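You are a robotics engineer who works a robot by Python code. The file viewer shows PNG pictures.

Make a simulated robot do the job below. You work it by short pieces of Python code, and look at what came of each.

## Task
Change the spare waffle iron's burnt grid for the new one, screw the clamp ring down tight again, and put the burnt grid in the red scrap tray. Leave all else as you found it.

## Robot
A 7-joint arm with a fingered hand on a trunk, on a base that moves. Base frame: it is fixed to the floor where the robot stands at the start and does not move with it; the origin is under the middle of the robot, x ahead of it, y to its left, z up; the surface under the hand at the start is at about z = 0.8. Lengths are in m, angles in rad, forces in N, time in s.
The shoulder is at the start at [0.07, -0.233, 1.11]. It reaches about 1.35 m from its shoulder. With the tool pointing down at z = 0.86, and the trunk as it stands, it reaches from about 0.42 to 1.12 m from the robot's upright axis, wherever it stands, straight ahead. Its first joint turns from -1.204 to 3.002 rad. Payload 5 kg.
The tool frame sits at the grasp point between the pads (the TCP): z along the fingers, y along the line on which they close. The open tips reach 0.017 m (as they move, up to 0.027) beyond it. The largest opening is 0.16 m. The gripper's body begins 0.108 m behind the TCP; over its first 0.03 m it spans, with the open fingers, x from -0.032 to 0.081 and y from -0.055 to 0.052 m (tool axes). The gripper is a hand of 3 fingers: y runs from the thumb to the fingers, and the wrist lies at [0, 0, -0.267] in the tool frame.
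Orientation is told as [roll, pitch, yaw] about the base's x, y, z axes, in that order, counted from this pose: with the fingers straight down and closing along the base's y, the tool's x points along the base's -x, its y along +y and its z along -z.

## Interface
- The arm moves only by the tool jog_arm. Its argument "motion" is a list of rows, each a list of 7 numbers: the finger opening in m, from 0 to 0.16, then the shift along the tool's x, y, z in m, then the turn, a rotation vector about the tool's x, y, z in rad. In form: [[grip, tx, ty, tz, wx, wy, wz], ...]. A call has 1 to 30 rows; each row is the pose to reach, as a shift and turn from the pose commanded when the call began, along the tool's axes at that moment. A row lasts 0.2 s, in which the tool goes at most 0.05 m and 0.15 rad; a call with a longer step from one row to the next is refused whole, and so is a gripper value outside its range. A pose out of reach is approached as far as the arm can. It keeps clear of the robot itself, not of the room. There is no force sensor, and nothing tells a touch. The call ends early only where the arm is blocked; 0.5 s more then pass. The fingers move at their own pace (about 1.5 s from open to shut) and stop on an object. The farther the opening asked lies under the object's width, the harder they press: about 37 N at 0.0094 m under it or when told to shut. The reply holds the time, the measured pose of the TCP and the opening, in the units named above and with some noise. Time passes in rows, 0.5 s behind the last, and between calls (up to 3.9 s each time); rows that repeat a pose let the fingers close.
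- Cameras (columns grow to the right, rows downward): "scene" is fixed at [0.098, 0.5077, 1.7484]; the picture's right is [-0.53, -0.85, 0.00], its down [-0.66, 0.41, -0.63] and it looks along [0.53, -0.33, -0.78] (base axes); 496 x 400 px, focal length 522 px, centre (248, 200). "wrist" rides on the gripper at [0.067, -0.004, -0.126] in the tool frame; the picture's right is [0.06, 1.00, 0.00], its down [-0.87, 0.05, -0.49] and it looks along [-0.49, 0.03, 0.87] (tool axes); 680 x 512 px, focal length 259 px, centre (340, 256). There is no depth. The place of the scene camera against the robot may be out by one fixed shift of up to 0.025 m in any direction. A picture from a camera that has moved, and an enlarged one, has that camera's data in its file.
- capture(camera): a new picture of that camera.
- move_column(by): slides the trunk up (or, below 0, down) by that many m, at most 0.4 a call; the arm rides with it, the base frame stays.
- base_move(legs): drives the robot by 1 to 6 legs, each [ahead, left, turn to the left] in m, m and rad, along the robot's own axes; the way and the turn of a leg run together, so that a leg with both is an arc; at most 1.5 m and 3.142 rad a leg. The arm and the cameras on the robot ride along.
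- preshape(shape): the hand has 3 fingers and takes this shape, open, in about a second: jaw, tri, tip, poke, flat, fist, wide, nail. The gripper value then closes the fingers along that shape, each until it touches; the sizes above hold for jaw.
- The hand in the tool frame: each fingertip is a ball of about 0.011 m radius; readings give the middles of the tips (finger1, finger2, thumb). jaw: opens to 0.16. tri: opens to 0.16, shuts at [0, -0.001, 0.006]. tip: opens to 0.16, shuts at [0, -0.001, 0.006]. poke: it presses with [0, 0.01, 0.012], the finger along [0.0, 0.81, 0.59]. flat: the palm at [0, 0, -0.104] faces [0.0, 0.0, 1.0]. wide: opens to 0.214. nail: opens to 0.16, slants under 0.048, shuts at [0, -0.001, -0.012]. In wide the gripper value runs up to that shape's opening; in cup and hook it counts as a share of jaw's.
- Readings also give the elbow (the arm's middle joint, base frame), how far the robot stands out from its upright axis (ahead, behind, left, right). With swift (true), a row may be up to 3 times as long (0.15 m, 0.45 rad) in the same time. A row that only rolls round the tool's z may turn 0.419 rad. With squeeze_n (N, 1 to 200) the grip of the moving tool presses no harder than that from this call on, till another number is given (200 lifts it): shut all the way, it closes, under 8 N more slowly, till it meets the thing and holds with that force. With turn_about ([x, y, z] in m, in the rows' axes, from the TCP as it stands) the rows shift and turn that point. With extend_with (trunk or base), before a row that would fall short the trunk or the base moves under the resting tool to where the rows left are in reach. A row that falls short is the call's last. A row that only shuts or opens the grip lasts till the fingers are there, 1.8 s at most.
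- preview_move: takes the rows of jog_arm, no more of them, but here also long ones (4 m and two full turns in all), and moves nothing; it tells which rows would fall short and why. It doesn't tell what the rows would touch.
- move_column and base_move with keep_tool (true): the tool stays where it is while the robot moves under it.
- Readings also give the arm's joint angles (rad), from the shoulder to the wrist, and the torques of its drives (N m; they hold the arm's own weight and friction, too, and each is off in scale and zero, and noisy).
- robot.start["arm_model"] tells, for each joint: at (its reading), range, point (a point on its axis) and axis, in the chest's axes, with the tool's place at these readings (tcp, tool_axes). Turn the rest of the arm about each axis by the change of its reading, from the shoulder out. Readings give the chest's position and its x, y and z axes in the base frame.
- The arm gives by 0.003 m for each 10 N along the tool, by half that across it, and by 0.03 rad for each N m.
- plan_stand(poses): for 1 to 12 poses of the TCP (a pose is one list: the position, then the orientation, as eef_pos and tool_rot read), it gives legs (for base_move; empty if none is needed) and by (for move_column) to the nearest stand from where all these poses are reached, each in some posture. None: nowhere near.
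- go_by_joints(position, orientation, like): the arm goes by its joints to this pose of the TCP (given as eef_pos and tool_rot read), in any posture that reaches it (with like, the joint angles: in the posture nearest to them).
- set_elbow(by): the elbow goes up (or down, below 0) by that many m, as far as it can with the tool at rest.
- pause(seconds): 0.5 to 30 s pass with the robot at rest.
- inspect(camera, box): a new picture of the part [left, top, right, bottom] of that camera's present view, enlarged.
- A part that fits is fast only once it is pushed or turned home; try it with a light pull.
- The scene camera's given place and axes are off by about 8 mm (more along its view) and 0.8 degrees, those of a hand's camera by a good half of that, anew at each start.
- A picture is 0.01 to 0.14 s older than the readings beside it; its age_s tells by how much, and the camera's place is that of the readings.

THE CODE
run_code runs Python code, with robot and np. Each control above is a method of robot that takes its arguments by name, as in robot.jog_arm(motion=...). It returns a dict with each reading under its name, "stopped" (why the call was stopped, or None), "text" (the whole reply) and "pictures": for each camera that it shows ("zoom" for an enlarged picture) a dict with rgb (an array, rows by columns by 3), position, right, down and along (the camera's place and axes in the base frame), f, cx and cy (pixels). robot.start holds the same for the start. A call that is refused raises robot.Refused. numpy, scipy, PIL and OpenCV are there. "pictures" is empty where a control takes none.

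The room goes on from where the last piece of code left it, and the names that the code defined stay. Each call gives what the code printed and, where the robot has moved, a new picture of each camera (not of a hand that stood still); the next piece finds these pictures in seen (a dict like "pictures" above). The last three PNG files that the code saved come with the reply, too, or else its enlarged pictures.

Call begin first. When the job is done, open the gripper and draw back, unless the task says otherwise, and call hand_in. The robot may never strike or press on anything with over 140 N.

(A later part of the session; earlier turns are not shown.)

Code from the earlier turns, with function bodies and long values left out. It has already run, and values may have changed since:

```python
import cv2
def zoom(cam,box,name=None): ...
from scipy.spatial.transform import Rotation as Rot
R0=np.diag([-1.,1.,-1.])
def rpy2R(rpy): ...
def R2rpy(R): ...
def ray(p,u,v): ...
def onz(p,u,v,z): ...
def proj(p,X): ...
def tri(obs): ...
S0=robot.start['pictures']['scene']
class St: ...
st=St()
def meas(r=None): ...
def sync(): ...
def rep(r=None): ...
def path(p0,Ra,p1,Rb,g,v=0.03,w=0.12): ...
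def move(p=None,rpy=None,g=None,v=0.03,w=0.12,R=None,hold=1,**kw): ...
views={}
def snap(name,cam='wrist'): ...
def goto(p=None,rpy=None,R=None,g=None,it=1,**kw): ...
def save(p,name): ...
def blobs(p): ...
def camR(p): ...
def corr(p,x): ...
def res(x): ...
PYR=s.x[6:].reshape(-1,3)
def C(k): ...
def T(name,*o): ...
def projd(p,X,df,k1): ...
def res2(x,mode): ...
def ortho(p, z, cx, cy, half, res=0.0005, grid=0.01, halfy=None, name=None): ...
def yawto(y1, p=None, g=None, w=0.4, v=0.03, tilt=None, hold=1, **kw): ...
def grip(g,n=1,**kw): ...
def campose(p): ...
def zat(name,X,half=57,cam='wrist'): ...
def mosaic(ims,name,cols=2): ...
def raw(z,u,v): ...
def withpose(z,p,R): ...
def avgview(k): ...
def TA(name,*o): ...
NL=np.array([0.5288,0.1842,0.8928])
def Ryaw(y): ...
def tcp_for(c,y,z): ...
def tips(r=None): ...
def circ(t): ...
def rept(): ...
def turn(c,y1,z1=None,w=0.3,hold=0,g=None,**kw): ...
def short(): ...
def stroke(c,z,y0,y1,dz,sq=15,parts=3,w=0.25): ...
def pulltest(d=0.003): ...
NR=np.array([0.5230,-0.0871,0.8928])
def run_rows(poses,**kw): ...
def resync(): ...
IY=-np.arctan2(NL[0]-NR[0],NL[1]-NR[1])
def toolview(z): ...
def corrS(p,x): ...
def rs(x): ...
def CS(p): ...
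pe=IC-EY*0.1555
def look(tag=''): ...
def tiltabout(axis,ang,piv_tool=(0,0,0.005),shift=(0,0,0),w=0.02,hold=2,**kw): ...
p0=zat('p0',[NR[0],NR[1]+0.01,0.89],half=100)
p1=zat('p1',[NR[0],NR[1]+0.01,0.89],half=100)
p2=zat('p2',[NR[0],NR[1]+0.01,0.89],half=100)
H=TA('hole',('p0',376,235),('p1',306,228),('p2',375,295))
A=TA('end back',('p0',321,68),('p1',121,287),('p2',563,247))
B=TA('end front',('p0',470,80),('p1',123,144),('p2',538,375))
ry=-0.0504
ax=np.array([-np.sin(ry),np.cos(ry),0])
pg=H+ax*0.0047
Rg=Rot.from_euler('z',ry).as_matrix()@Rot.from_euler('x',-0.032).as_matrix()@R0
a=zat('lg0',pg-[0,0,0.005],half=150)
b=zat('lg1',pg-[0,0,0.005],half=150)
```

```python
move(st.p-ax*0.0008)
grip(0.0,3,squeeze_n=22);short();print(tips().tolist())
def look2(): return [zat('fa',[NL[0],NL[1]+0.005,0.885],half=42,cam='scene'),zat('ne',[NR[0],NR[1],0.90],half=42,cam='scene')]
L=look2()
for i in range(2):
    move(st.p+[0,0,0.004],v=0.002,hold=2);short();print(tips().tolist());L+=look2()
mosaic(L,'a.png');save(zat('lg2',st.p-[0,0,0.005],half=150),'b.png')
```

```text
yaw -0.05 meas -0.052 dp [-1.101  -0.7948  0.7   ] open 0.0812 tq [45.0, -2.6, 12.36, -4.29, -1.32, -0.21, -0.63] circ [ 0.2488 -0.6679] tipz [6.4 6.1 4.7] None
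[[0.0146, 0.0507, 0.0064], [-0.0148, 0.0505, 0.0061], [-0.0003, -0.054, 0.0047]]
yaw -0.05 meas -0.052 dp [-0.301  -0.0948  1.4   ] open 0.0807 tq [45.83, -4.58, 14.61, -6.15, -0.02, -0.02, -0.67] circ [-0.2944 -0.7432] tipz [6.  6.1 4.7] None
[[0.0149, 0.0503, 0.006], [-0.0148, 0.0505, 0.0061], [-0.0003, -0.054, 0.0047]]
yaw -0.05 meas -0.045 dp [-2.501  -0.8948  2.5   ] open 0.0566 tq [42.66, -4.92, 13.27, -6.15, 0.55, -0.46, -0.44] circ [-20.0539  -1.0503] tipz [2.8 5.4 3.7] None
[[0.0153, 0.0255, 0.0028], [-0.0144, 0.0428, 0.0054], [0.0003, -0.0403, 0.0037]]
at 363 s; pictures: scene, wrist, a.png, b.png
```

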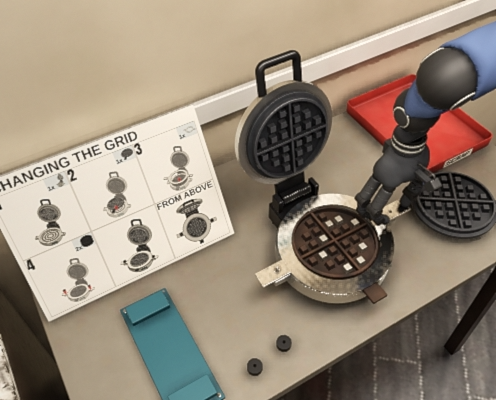

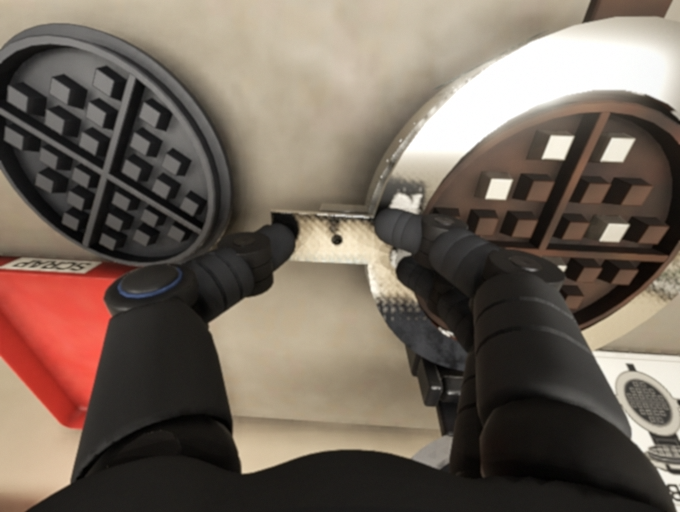

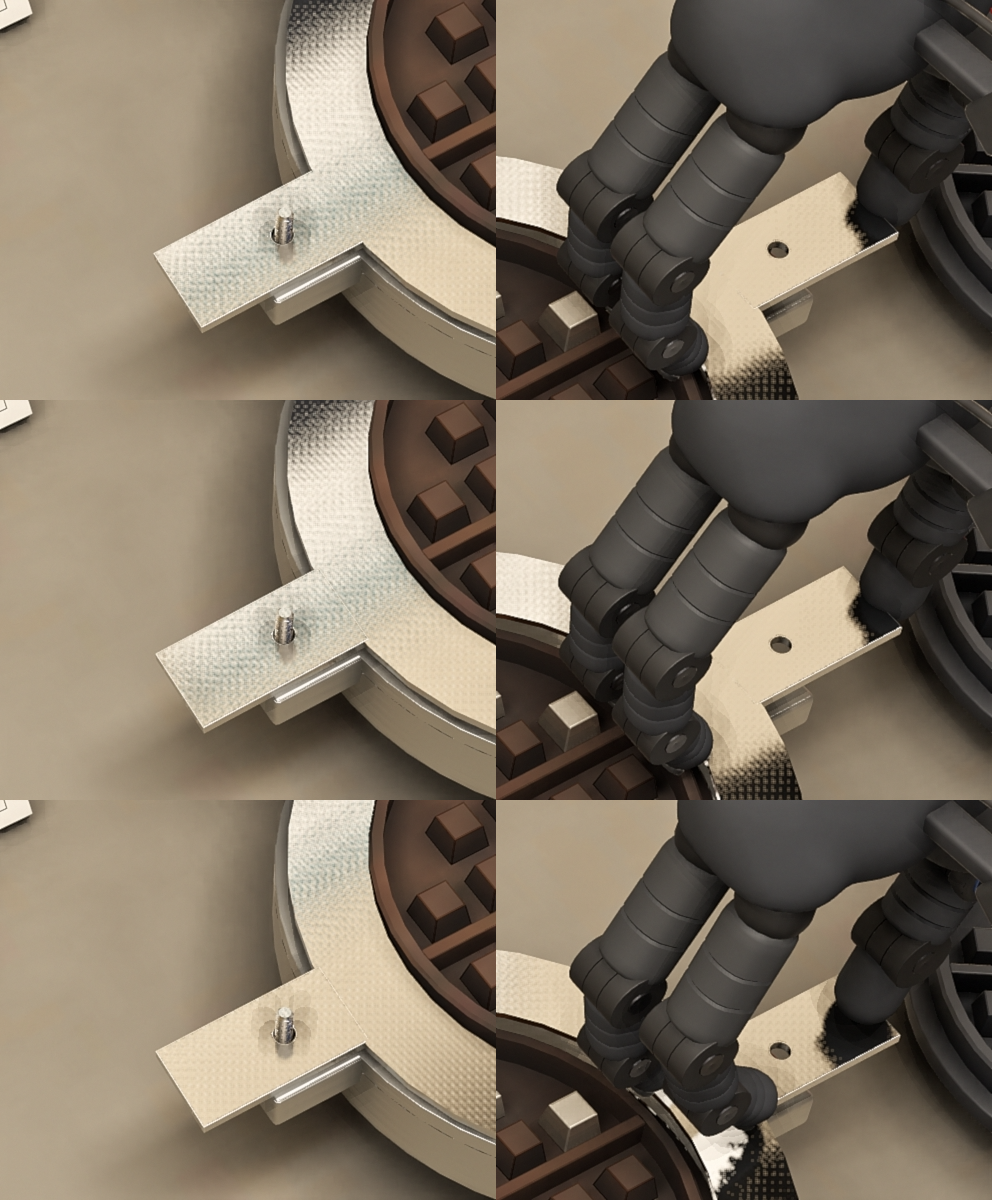

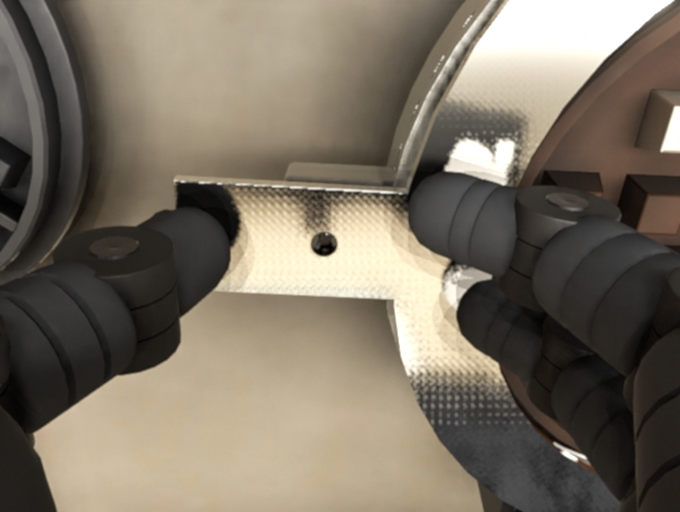

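```python
grip(0.10,squeeze_n=200);move(st.p+[0,0,0.05],R=Ryaw(ry),v=0.01)
move([0.46,0.15,1.05]);
st.last=robot.preshape(shape='nail');st.g=0.16;grip(0.032)
# tool x toward the scene camera, as near as is easy
Pn=np.array([0.40,0.28,1.12]);d=S0['position']-Pn;d/=np.linalg.norm(d)
h=np.array([d[0],d[1],0]);h/=np.linalg.norm(h)
el=np.arcsin(d[2]);print(el)
tl=0.95
xt=h*np.cos(tl)+np.array([0,0,np.sin(tl)]);zt=h*np.sin(tl)-np.array([0,0,np.cos(tl)]);Rn=np.array([xt,np.cross(zt,xt),zt]).T
print(R2rpy(Rn))
rows=[[0.032]+list(st.R.T@(Pn-st.p))+list(Rot.from_matrix(st.R.T@Rn).as_rotvec())]
print(robot.preview_move(motion=[list(map(float,r)) for r in rows])['text'])
print(Pn-zt*0.267)
```

```text
1.0289958229185474
[ 0.     0.95  -0.646]
every row is in reach
fingertips at the last pose, as now bent (base frame): [[0.416, 0.3, 1.139], [0.43, 0.289, 1.115], [0.39, 0.25, 1.128]]
[0.5734 0.1493 1.2753]
at 372 s; pictures: scene, wrist
```

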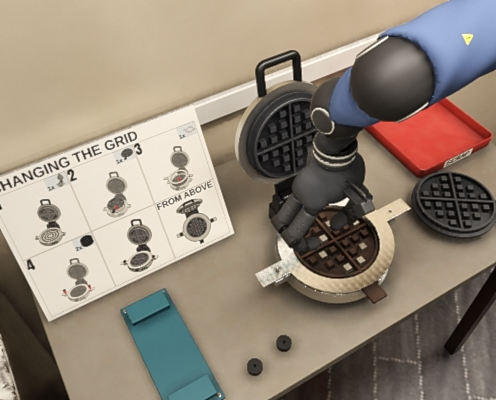

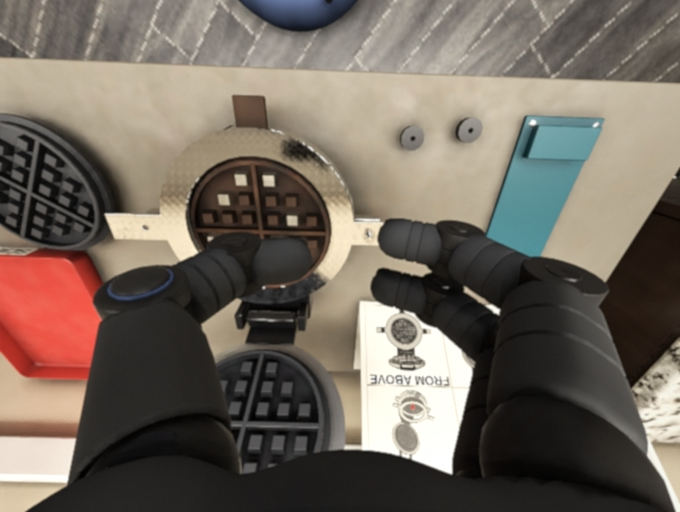

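```python
o,dd=ray(CS(S0),277,57);print('handle top',o+dd*(0.044-o[1])/dd[1])
o,dd=ray(CS(S0),289,138);print('lid centre',o+dd*(0.045-o[1])/dd[1])
Rback=st.R.copy()
move([0.40,0.28,1.14]);move([0.38,0.29,1.14],R=Rn,w=0.1,hold=3);print(st.last['elbow'],tips())
a=zat('nail_side',st.p-st.R[:,2]*0.01,half=42,cam='scene')
st.last=robot.preshape(shape='jaw');st.g=0.16;grip(0.032);print(tips())
b=zat('jaw_side',st.p-st.R[:,2]*0.01,half=42,cam='scene')
up=lambda z:cv2.resize(z['rgb'],None,fx=2,fy=2,interpolation=cv2.INTER_CUBIC)
mosaic([up(a),up(b)],'a.png')
```

```text
handle top [0.7564 0.044  1.1805]
lid centre [0.7032 0.045  1.021 ]
[0.4896, -0.3131, 1.2408] [[ 0.0153  0.0265 -0.0127]
 [-0.0151  0.0279 -0.0121]
 [ 0.0002 -0.0281 -0.0127]]
[[ 0.0147  0.0249  0.0063]
 [-0.0148  0.0245  0.0058]
 [ 0.0002 -0.0278  0.0037]]
at 382 s; pictures: scene, wrist, a.png
```

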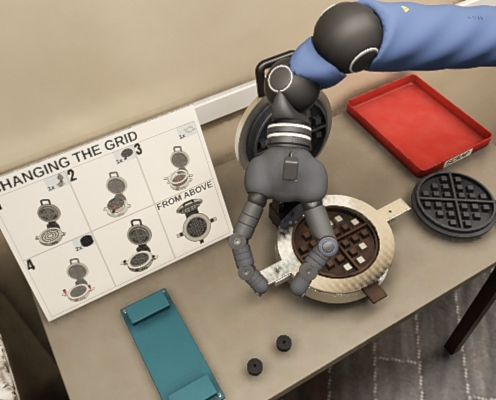

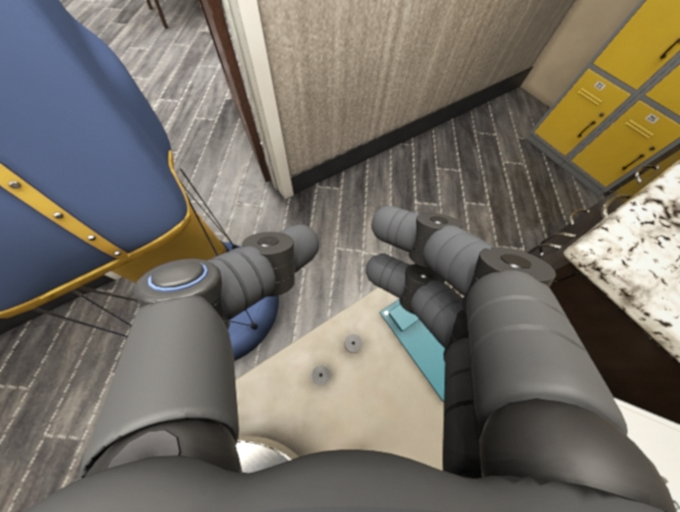

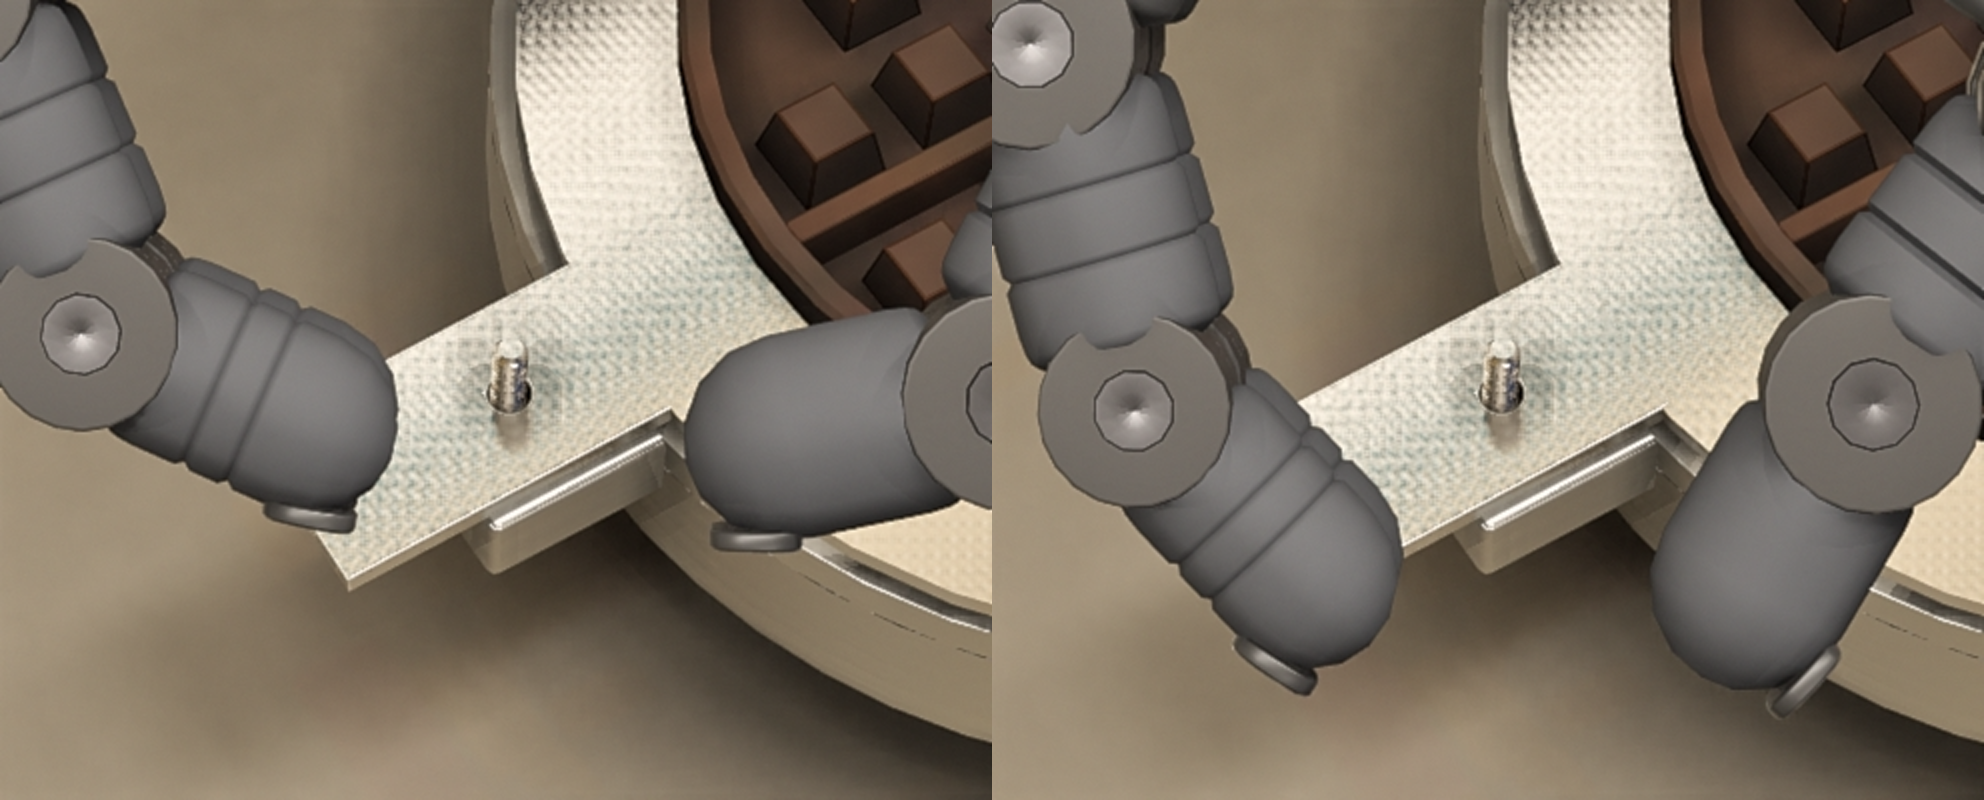

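```python
move([0.42,0.27,1.08],R=Ryaw(0),w=0.1);st.yaw=0
grip(0.055)
yawto(1.5*np.pi+ry,w=0.38)
ax=np.array([-np.sin(ry),np.cos(ry),0]);axx=np.array([np.cos(ry),np.sin(ry),0])
cL=np.array([NL[0],NL[1],0])+ax*0.0205
move([cL[0],cL[1],0.95]);move([cL[0],cL[1],0.91],v=0.015,hold=3)
z=zat('l0',[cL[0],cL[1],0.874],half=90)
ortho(avgview('l0'),0.874,cL[0],cL[1],0.04,res=0.0001,grid=0.01,name='a.png');save(z,'b.png');print(cL)
```

```text
[0.5298 0.2047 0.    ]
at 392 s; pictures: scene, wrist, a.png, b.png
```

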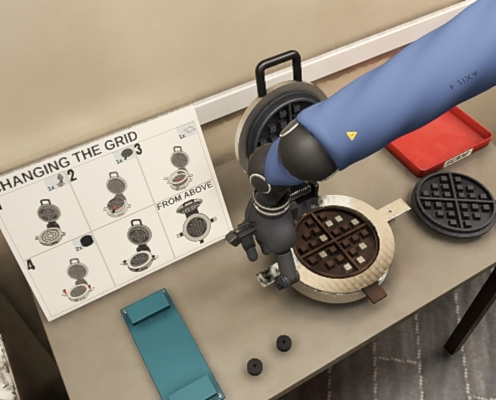

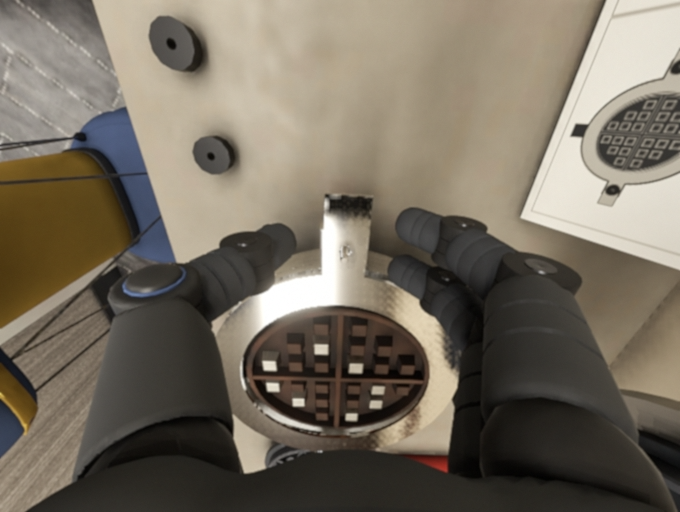

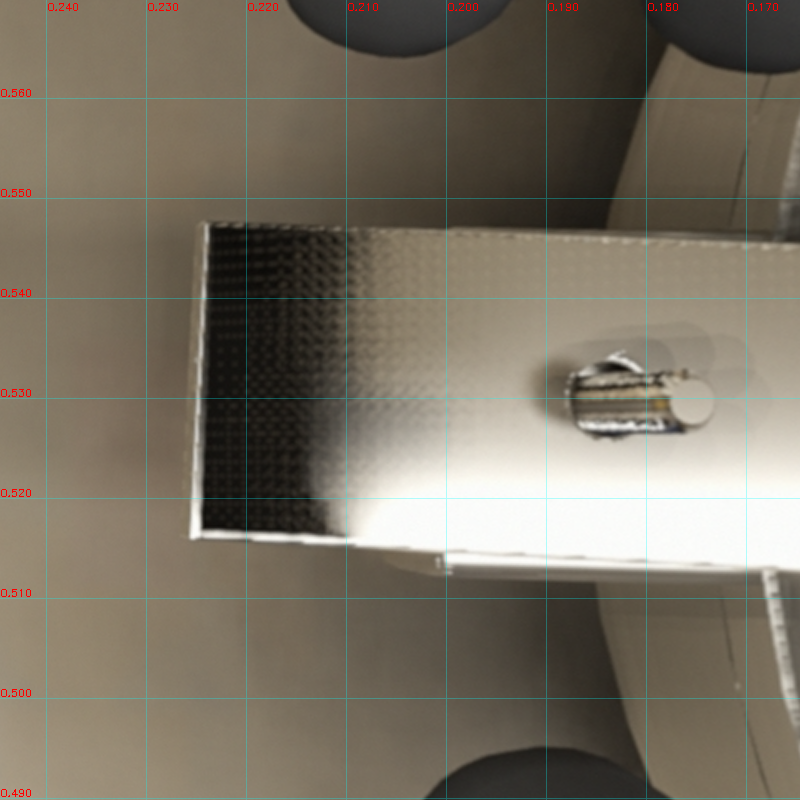

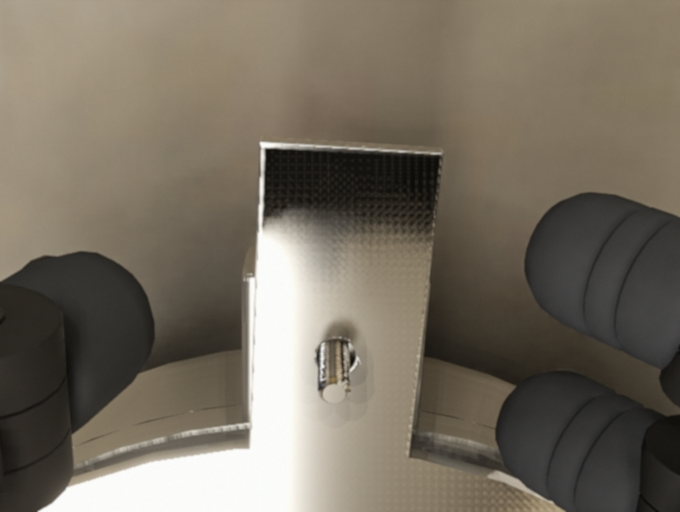

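```python
Rl=Rot.from_rotvec(axx*-0.06).as_matrix()@Rot.from_rotvec(ax*-0.04).as_matrix()@Ryaw(1.5*np.pi+ry)
cb=np.array([0.5304,0.2045,0.8722])   # middle of the ball centres
ptcp=cb-Rl@np.array([0,0.0005,0.005])
move(ptcp+[0,0,0.015],R=Rl,v=0.01);move(ptcp,v=0.006,hold=2);short()
a=zat('l1',cb,half=80)
grip(0.0,squeeze_n=7.9);grip(0.0,3);grip(0.0,1,squeeze_n=10);short();print(tips().tolist())
b=zat('l2',cb,half=80)
PR=np.array([NR[0],NR[1],0.890])
def about(piv,axis,ang,w=0.006,hold=2,shift=(0,0,0),**kw):
    n=int(max(1,np.ceil(abs(ang)/w),np.ceil(np.linalg.norm(shift)/0.003)));ps=[]
    for k in range(1,n+1):
        Q=Rot.from_rotvec(np.array(axis,float)*ang*k/n).as_matrix()
        ps.append((st.g,piv+Q@(st.p-piv)+np.array(shift)*k/n,Q@st.R))
    return run_rows(ps+[ps[-1]]*hold,**kw)
about(PR,axx,0.027);short();print(tips().tolist())
c=zat('l3',st.p-[0,0,0.005],half=80)
mosaic([a,b,c],'a.png');mosaic(look2(),'b.png')
```

```text
yaw 4.66 meas -1.623 dp [-0.8164 -0.6332 -0.9671] open 0.0558 tq [42.63, 16.63, 7.51, -9.58, 0.09, -0.16, -0.57] circ [0.9305 0.3648] tipz [6.4 5.2 4.8] None
yaw 4.66 meas -1.623 dp [-0.6164 -0.4332 -0.8671] open 0.0279 tq [43.13, 16.08, 7.43, -8.66, -0.12, 0.03, -0.65] circ [-1.5807  2.9875] tipz [5.9 7.1 4.7] None
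[[0.0154, 0.0249, 0.0059], [-0.0149, 0.0273, 0.0071], [-0.0002, -0.0247, 0.0047]]
yaw 4.66 meas -1.624 dp [-0.8285  0.127  -0.5521] open 0.0271 tq [43.26, 16.71, 7.95, -10.72, 0.16, -0.25, -0.7] circ [1.8104 1.9209] tipz [5.9 6.  4.7] None
[[0.0154, 0.0249, 0.0059], [-0.0147, 0.0229, 0.006], [-0.0002, -0.0247, 0.0047]]
at 399 s; pictures: scene, wrist, a.png, b.png
```

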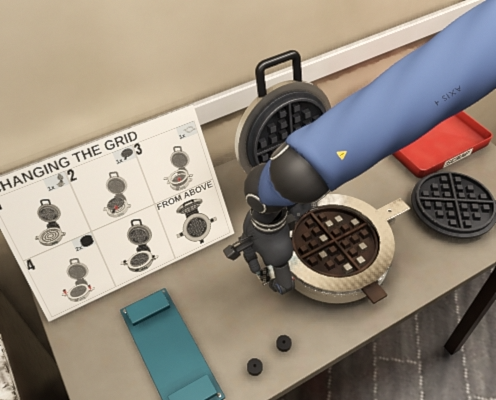

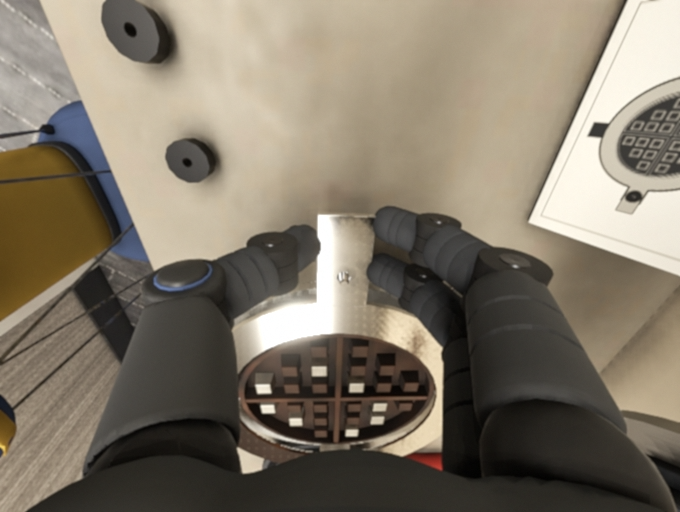

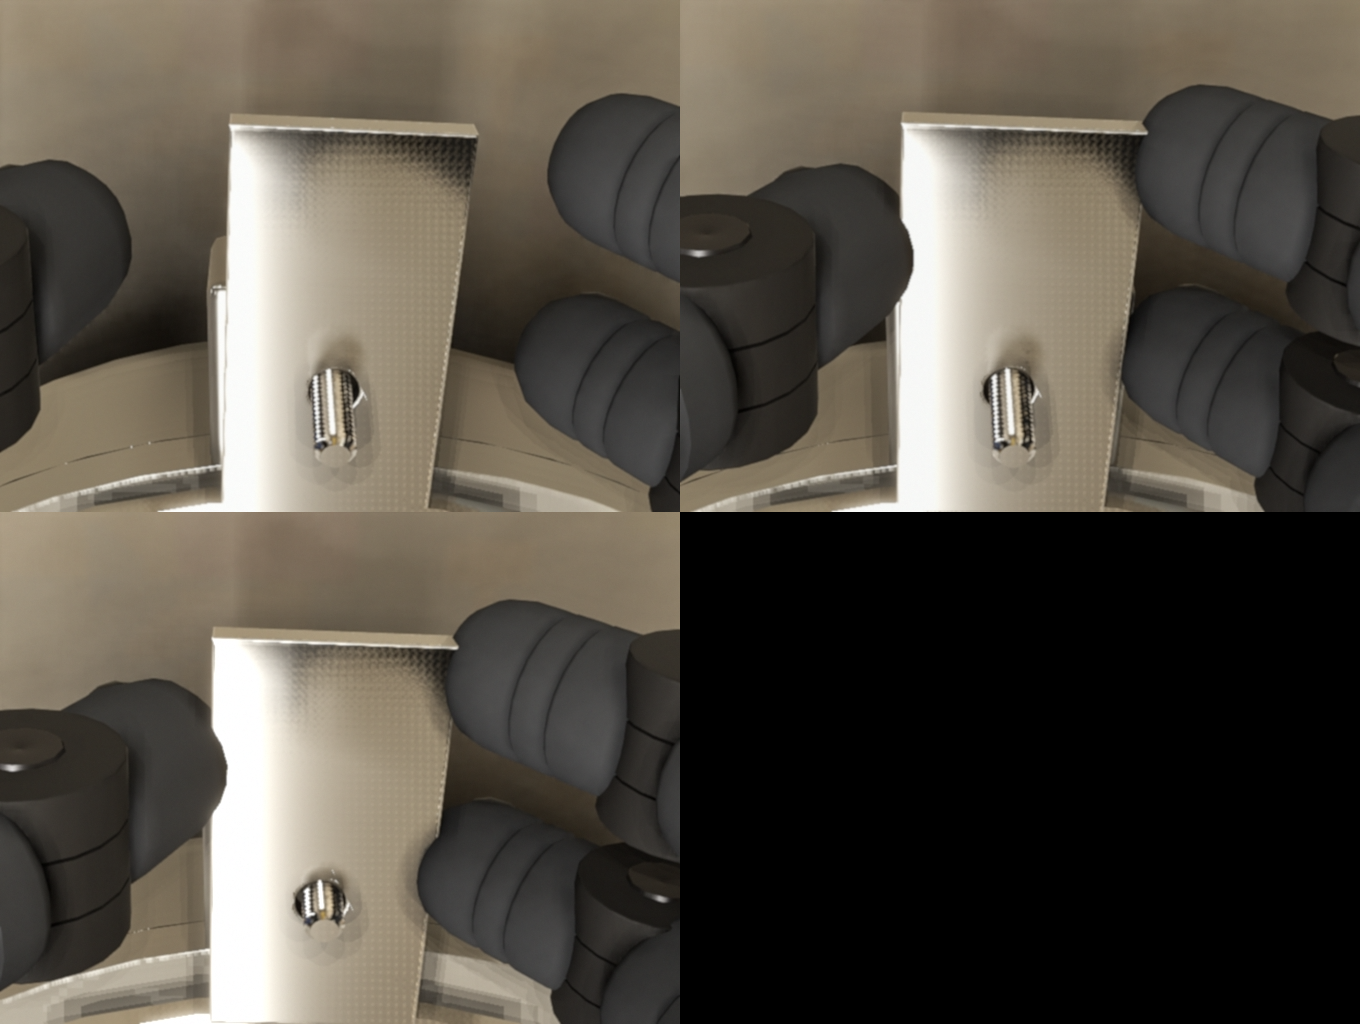

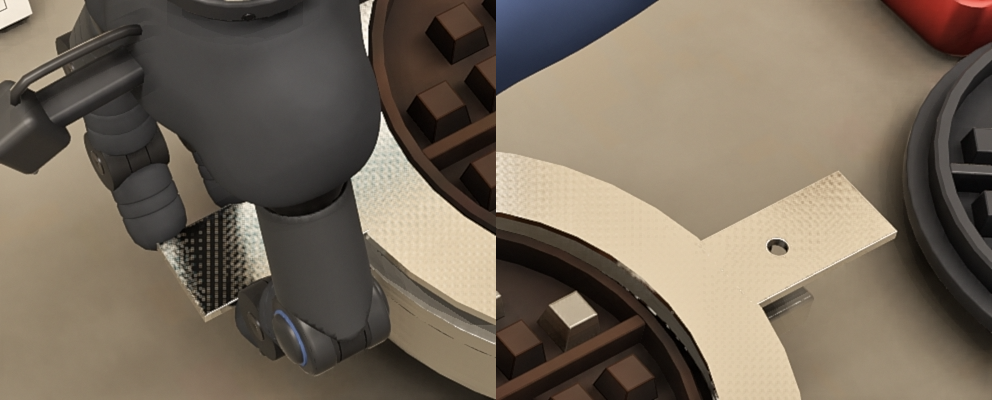

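```python
BOX=[283,195,397,281]
a=zoom('wrist',BOX)
T1=[]
for i in range(6):
    r=robot.pause(seconds=1.0);st.last=r;T1.append(r['joint torques'])
b=zoom('wrist',BOX);print(np.mean(T1,0),np.std(T1,0))
about(PR,axx,0.046);short();print(tips().tolist(),st.p,R2rpy(st.R))
c=zoom('wrist',BOX)
mosaic([a,b,c],'a.png');mosaic(look2(),'b.png')
```

```text
[ 43.795   16.4583   7.68   -10.345    0.1267  -0.31    -0.6267] [0.2051 0.1341 0.2007 0.2579 0.0585 0.0503 0.0149]
yaw 4.66 meas -1.619 dp [-0.3244  0.5084 -1.3911] open 0.0275 tq [44.1, 16.34, 8.06, -10.98, 0.18, -0.27, -0.66] circ [1.8104 1.9209] tipz [5.9 6.  4.7] None
[[0.0154, 0.0249, 0.0059], [-0.0147, 0.0229, 0.006], [-0.0002, -0.0247, 0.0047]] [0.5297 0.205  0.8985] [ 0.04    0.013  -1.6212]
at 407 s; pictures: scene, wrist, a.png, b.png
```

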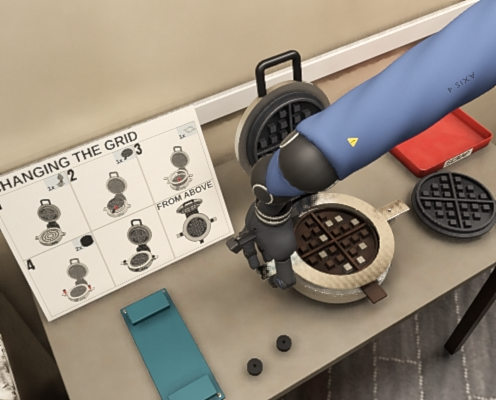

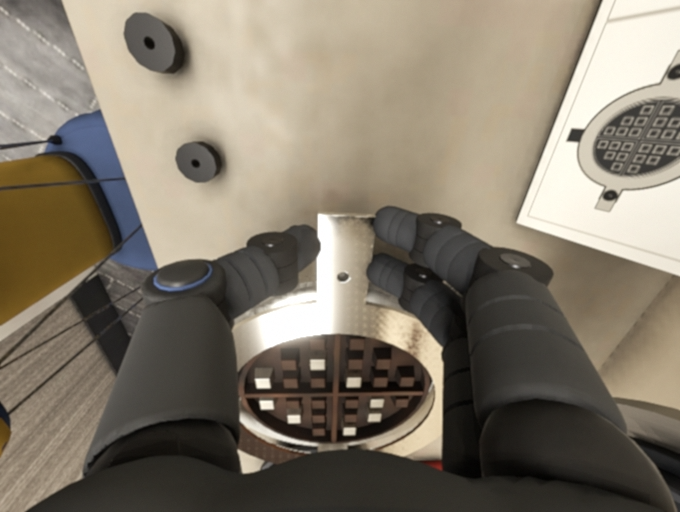

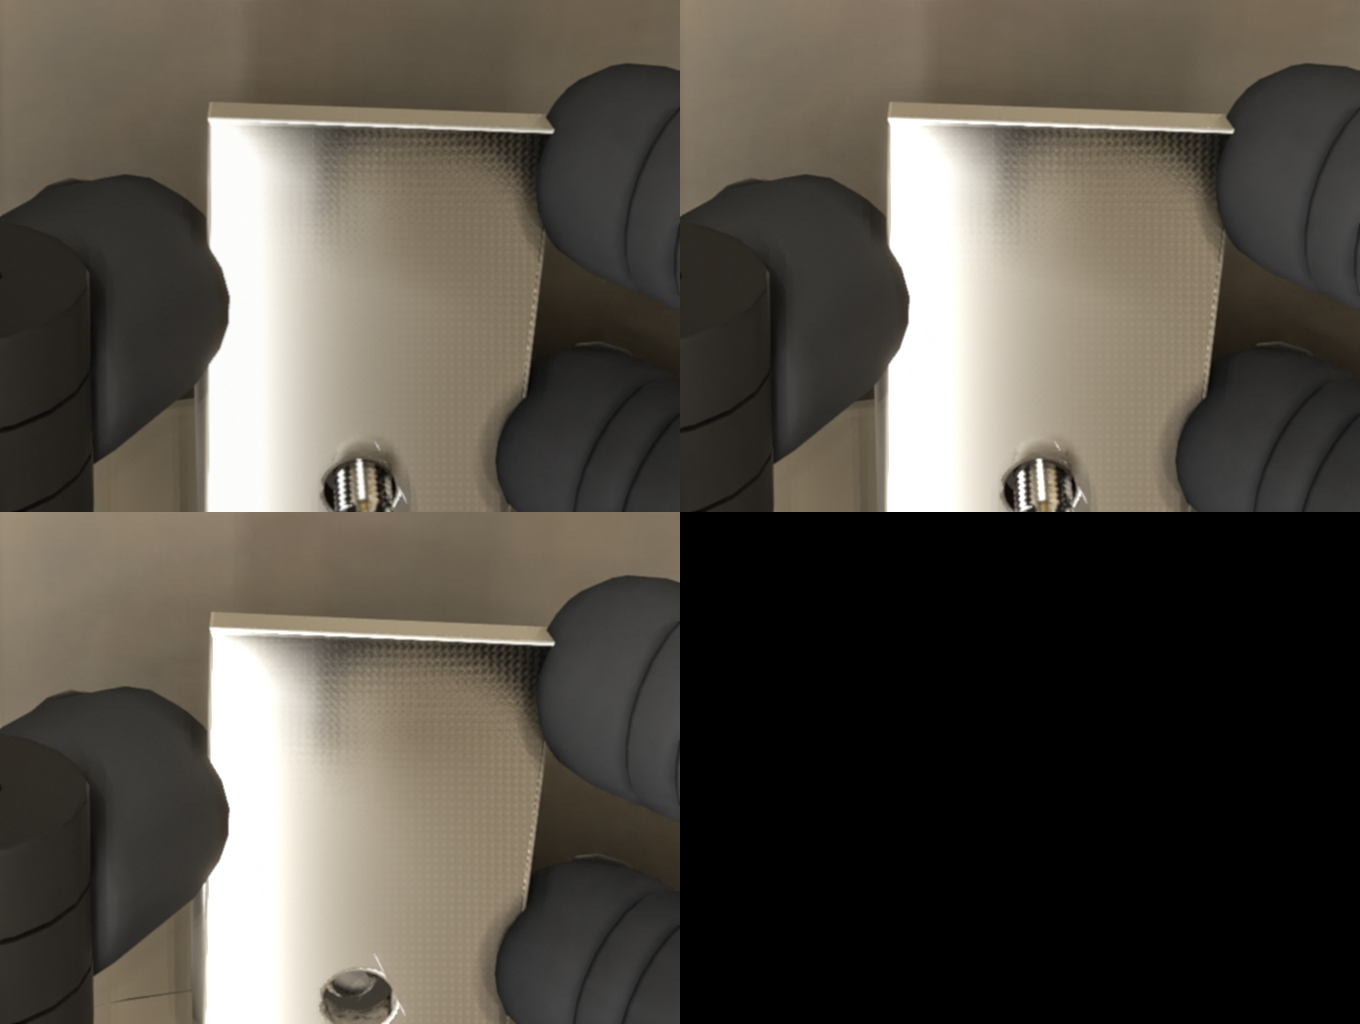

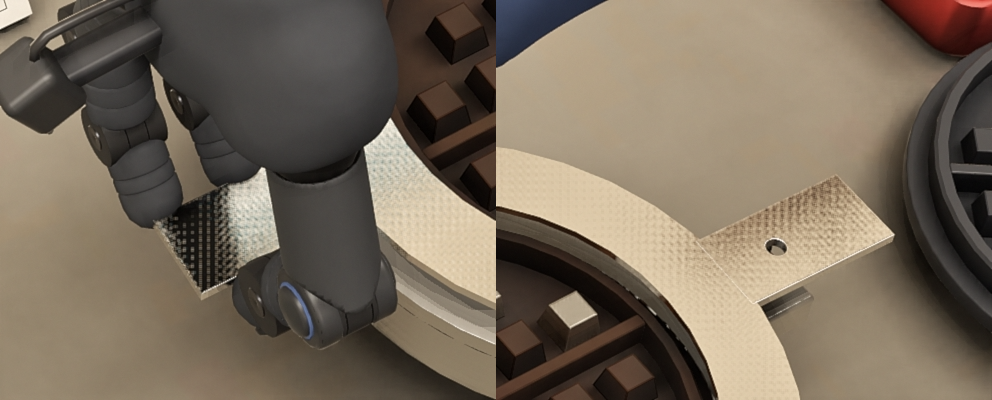

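```python
about(PR,axx,0.006);
move(st.p-ax*0.025,v=0.004,hold=2);short()
a=zoom('wrist',[250,190,430,326]);L=look2()
about(PR,[0,0,1],-0.029);short()
about(PR,axx,-0.015,w=0.004);short()
b=zoom('wrist',[250,190,430,326]);L+=look2()
mosaic([a,b],'a.png');mosaic(L,'b.png')
```

```text
yaw 4.66 meas -1.619 dp [-1.0621  0.4328  0.1567] open 0.0271 tq [43.22, 13.32, 7.71, -10.5, 0.2, -0.26, -0.63] circ [1.7663 2.5842] tipz [5.9 6.  5.5] None
yaw 4.66 meas -1.647 dp [-2.5036 -0.2965  0.6567] open 0.0271 tq [44.21, 14.43, 8.31, -10.1, 0.06, -0.23, -0.61] circ [1.7663 2.5842] tipz [5.9 6.  5.5] None
yaw 4.66 meas -1.648 dp [-1.0099 -0.42    1.3646] open 0.0271 tq [42.48, 13.49, 7.14, -9.35, 0.22, -0.35, -0.7] circ [1.7663 2.5842] tipz [5.9 6.  5.5] None
at 413 s; pictures: scene, wrist, a.png, b.png
```

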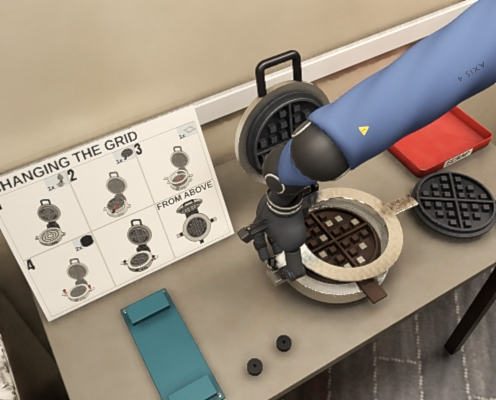

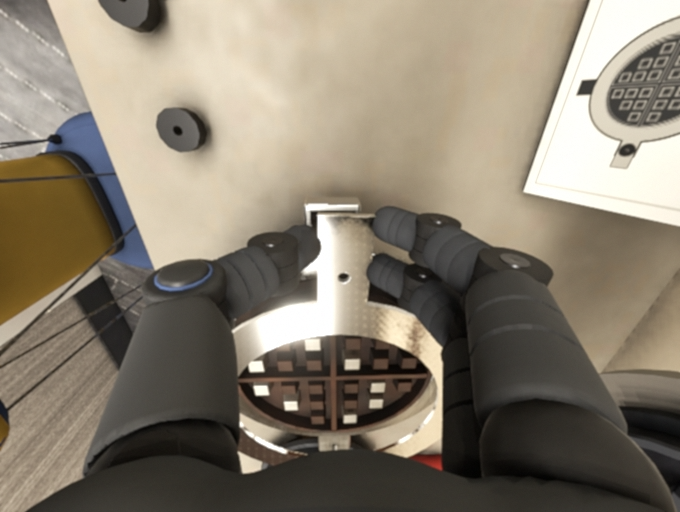

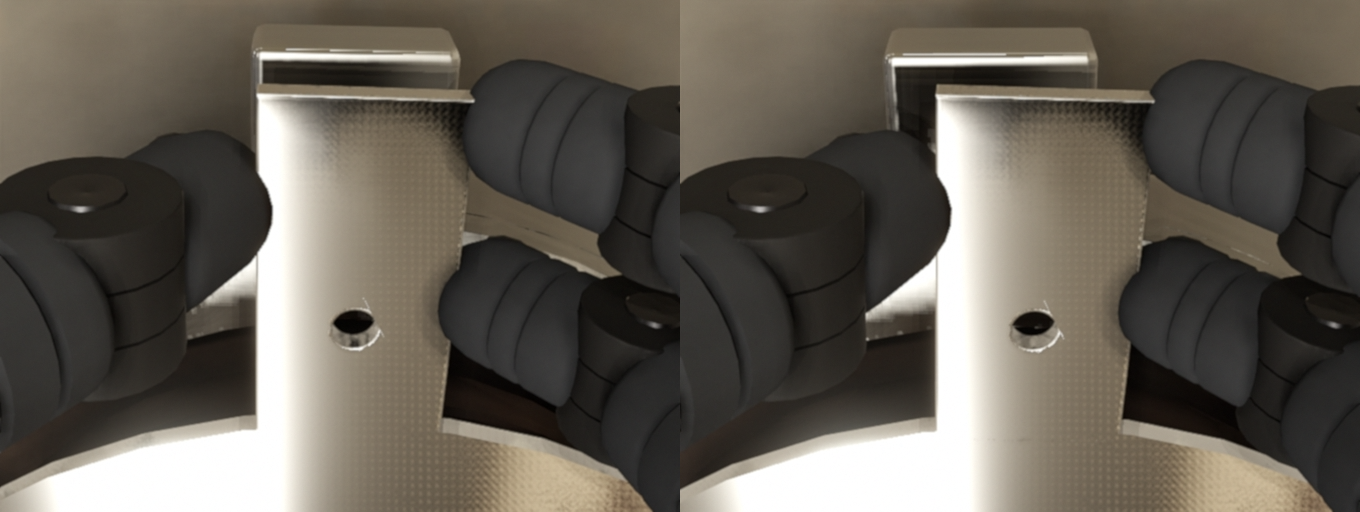

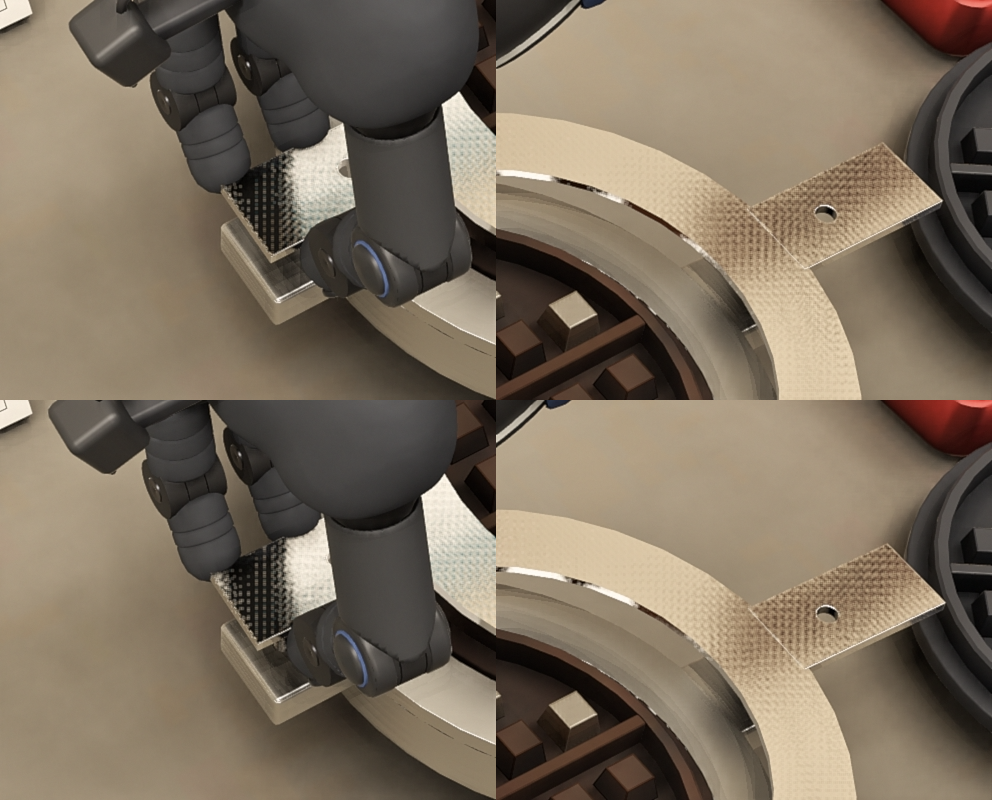

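```python
grip(0.05);move(st.p+[0,0,0.06],v=0.012)
move([0.515,-0.10,0.96],R=Ryaw(1.5*np.pi-0.4));st.yaw=1.5*np.pi-0.4;grip(0.12)
Hq=np.array([0.514,-0.11,0.893])
move([0.514,-0.105,0.945])
yawto(np.pi-0.08,hold=3);p2=zat('p2',Hq+[0,0.005,0],half=100)
yawto(np.pi/2-0.08,hold=3);p0=zat('p0',Hq+[0,0.005,0],half=100)
yawto(-0.08,hold=3);p1=zat('p1',Hq+[0,0.005,0],half=100)
mosaic([p0,p1,p2],'a.png');save(zat('fa',[NL[0],NL[1]-0.01,0.885],half=42,cam='scene'),'b.png')
```

```text
at 425 s; pictures: scene, wrist, a.png, b.png
```

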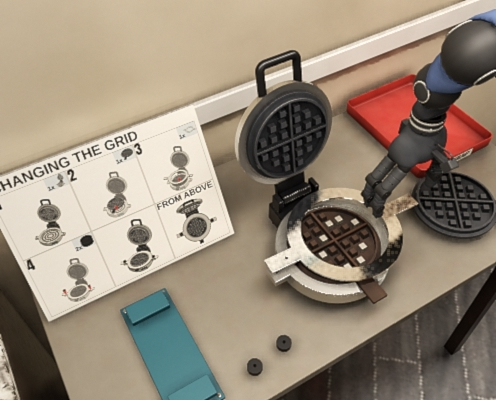

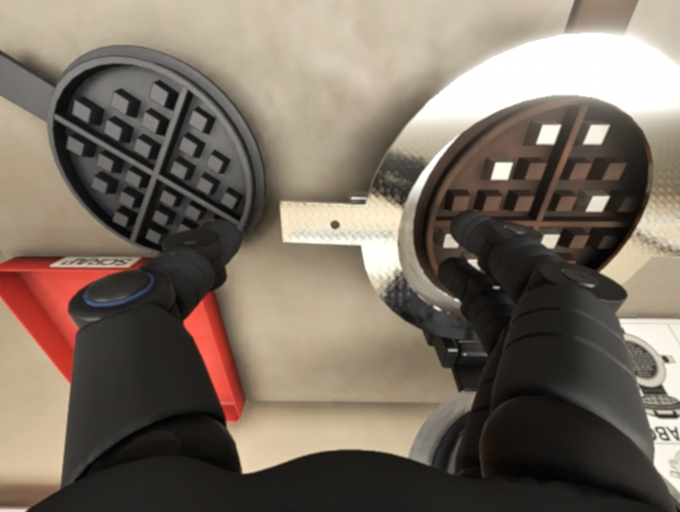

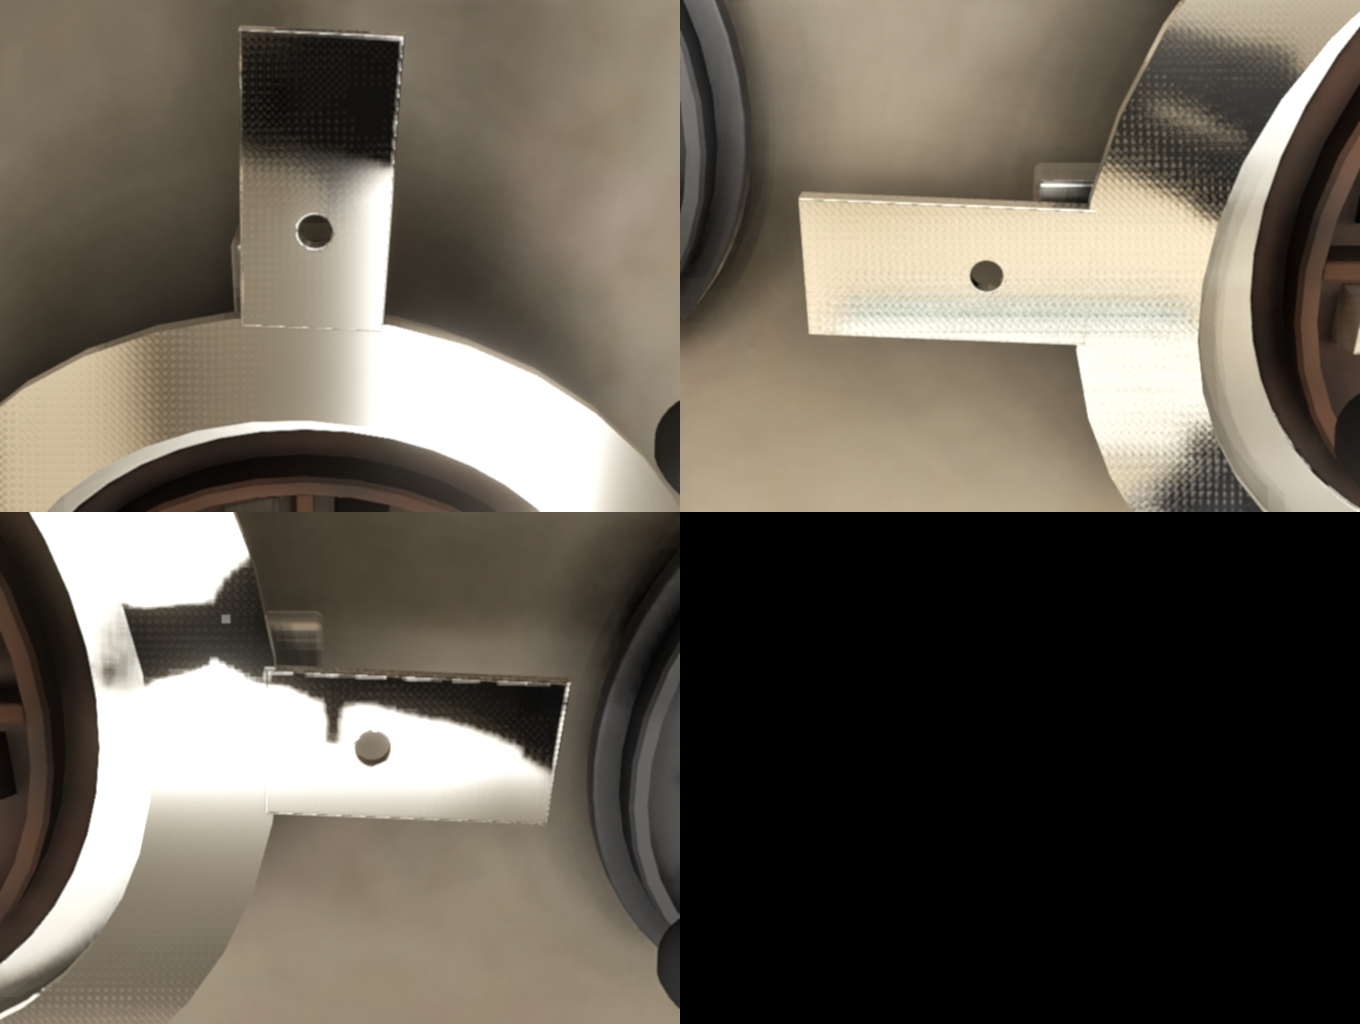

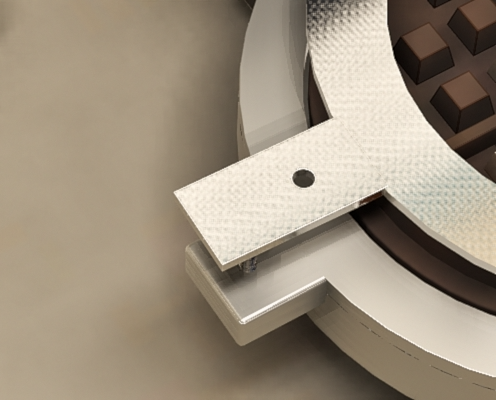

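```python
H=TA('hole',('p0',315,231),('p1',307,275),('p2',373,235))
A=TA('end back',('p0',240,30),('p1',129,333),('p2',571,171))
B=TA('end front',('p0',404,40),('p1',120,198),('p2',546,311))
C1=TA('root back',('p0',242,324),('p1',405,344),('p2',265,160))
C2=TA('root front',('p0',383,330),('p1',412,212),('p2',266,301))
HL=onz(CS(views['fa']),303,178,H[2]);print('left hole',HL,np.linalg.norm(HL-H))
print('yaw',-np.arctan2(HL[0]-H[0],HL[1]-H[1]))
```

```text
hole [ 0.519  -0.112   0.8938] [-1.6 -2. ] [-0.2  0.2] [-2.   1.9]
end back [ 0.5323 -0.153   0.8946] [-2.1 -3. ] [0.8 0.4] [-2.1  2.3]
end front [ 0.5007 -0.1508  0.8948] [-1.5 -4.4] [1.  1.2] [-2.9  2.4]
root back [ 0.536  -0.09    0.8943] [-0.8  0.2] [-0.4 -0.5] [-0.3  0.4]
root front [ 0.5044 -0.0888  0.8951] [-2.4 -1.8] [ 2.5 -0.4] [0.8 2.2]
left hole [0.5354 0.1585 0.8938] 0.27104688294351303
yaw -0.060545302945835267
at 425 s; pictures: none, as the robot has not moved
```

```python
ry=-0.060;ax=np.array([-np.sin(ry),np.cos(ry),0]);axx=np.array([np.cos(ry),np.sin(ry),0])
pg=H+ax*0.0037;pg[2]=0.897
Rg=Rot.from_euler('z',ry).as_matrix()@Rot.from_euler('x',-0.007).as_matrix()@R0;st.yaw=ry
move([pg[0],pg[1],0.915],R=Rg,g=0.10,v=0.01,hold=3)
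move(pg,v=0.005,hold=2);short()
a=zat('lg0',pg-[0,0,0.005],half=130)
grip(0.0,squeeze_n=7.9);grip(0.0,3);short();print(tips().tolist())
grip(0.0,3,squeeze_n=30);short();print(tips().tolist())
b=zat('lg1',pg-[0,0,0.005],half=130)
def look3(): return [zat('fa',[NL[0],NL[1]-0.01,0.895],half=42,cam='scene'),zat('ne',[H[0],H[1],0.90],half=42,cam='scene')]
L=look3()
move(st.p+[0,0,0.004],v=0.001,hold=2);short();print(tips().tolist());L+=look3()
c=zat('lg2',st.p-[0,0,0.005],half=130)
mosaic([a,b,c],'a.png');mosaic(L,'b.png')
```

```text
yaw -0.06 meas -0.062 dp [-2.8224 -0.9673 -0.7   ] open 0.1014 tq [45.15, -5.56, 15.0, -6.01, 0.17, -0.22, -0.59] circ [0.3494 0.3836] tipz [6.9 7.8 4.8] None
yaw -0.06 meas -0.062 dp [-1.1224 -0.6673  0.9   ] open 0.0827 tq [46.23, -6.23, 15.12, -5.28, 0.17, -0.24, -0.57] circ [-0.3653 -2.6648] tipz [6.4 6.2 3.9] None
[[0.0155, 0.0492, 0.0064], [-0.0159, 0.0493, 0.0062], [0.0001, -0.0569, 0.0039]]
yaw -0.06 meas -0.062 dp [-1.1224 -0.8673  0.7   ] open 0.0802 tq [46.77, -5.96, 15.19, -5.47, 0.26, -0.12, -0.59] circ [ 0.8892 -2.9993] tipz [6.1 6.  4.6] None
[[0.015, 0.0482, 0.0061], [-0.0146, 0.0478, 0.006], [0.0, -0.0561, 0.0046]]
yaw -0.06 meas -0.062 dp [-1.9224 -0.8673 -0.2   ] open 0.0803 tq [45.91, -6.02, 15.6, -6.78, 0.39, -0.15, -0.68] circ [ 0.8892 -2.9993] tipz [6.1 6.  4.6] None
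[[0.015, 0.0482, 0.0061], [-0.0146, 0.0478, 0.006], [0.0, -0.0561, 0.0046]]
at 434 s; pictures: scene, wrist, a.png, b.png
```

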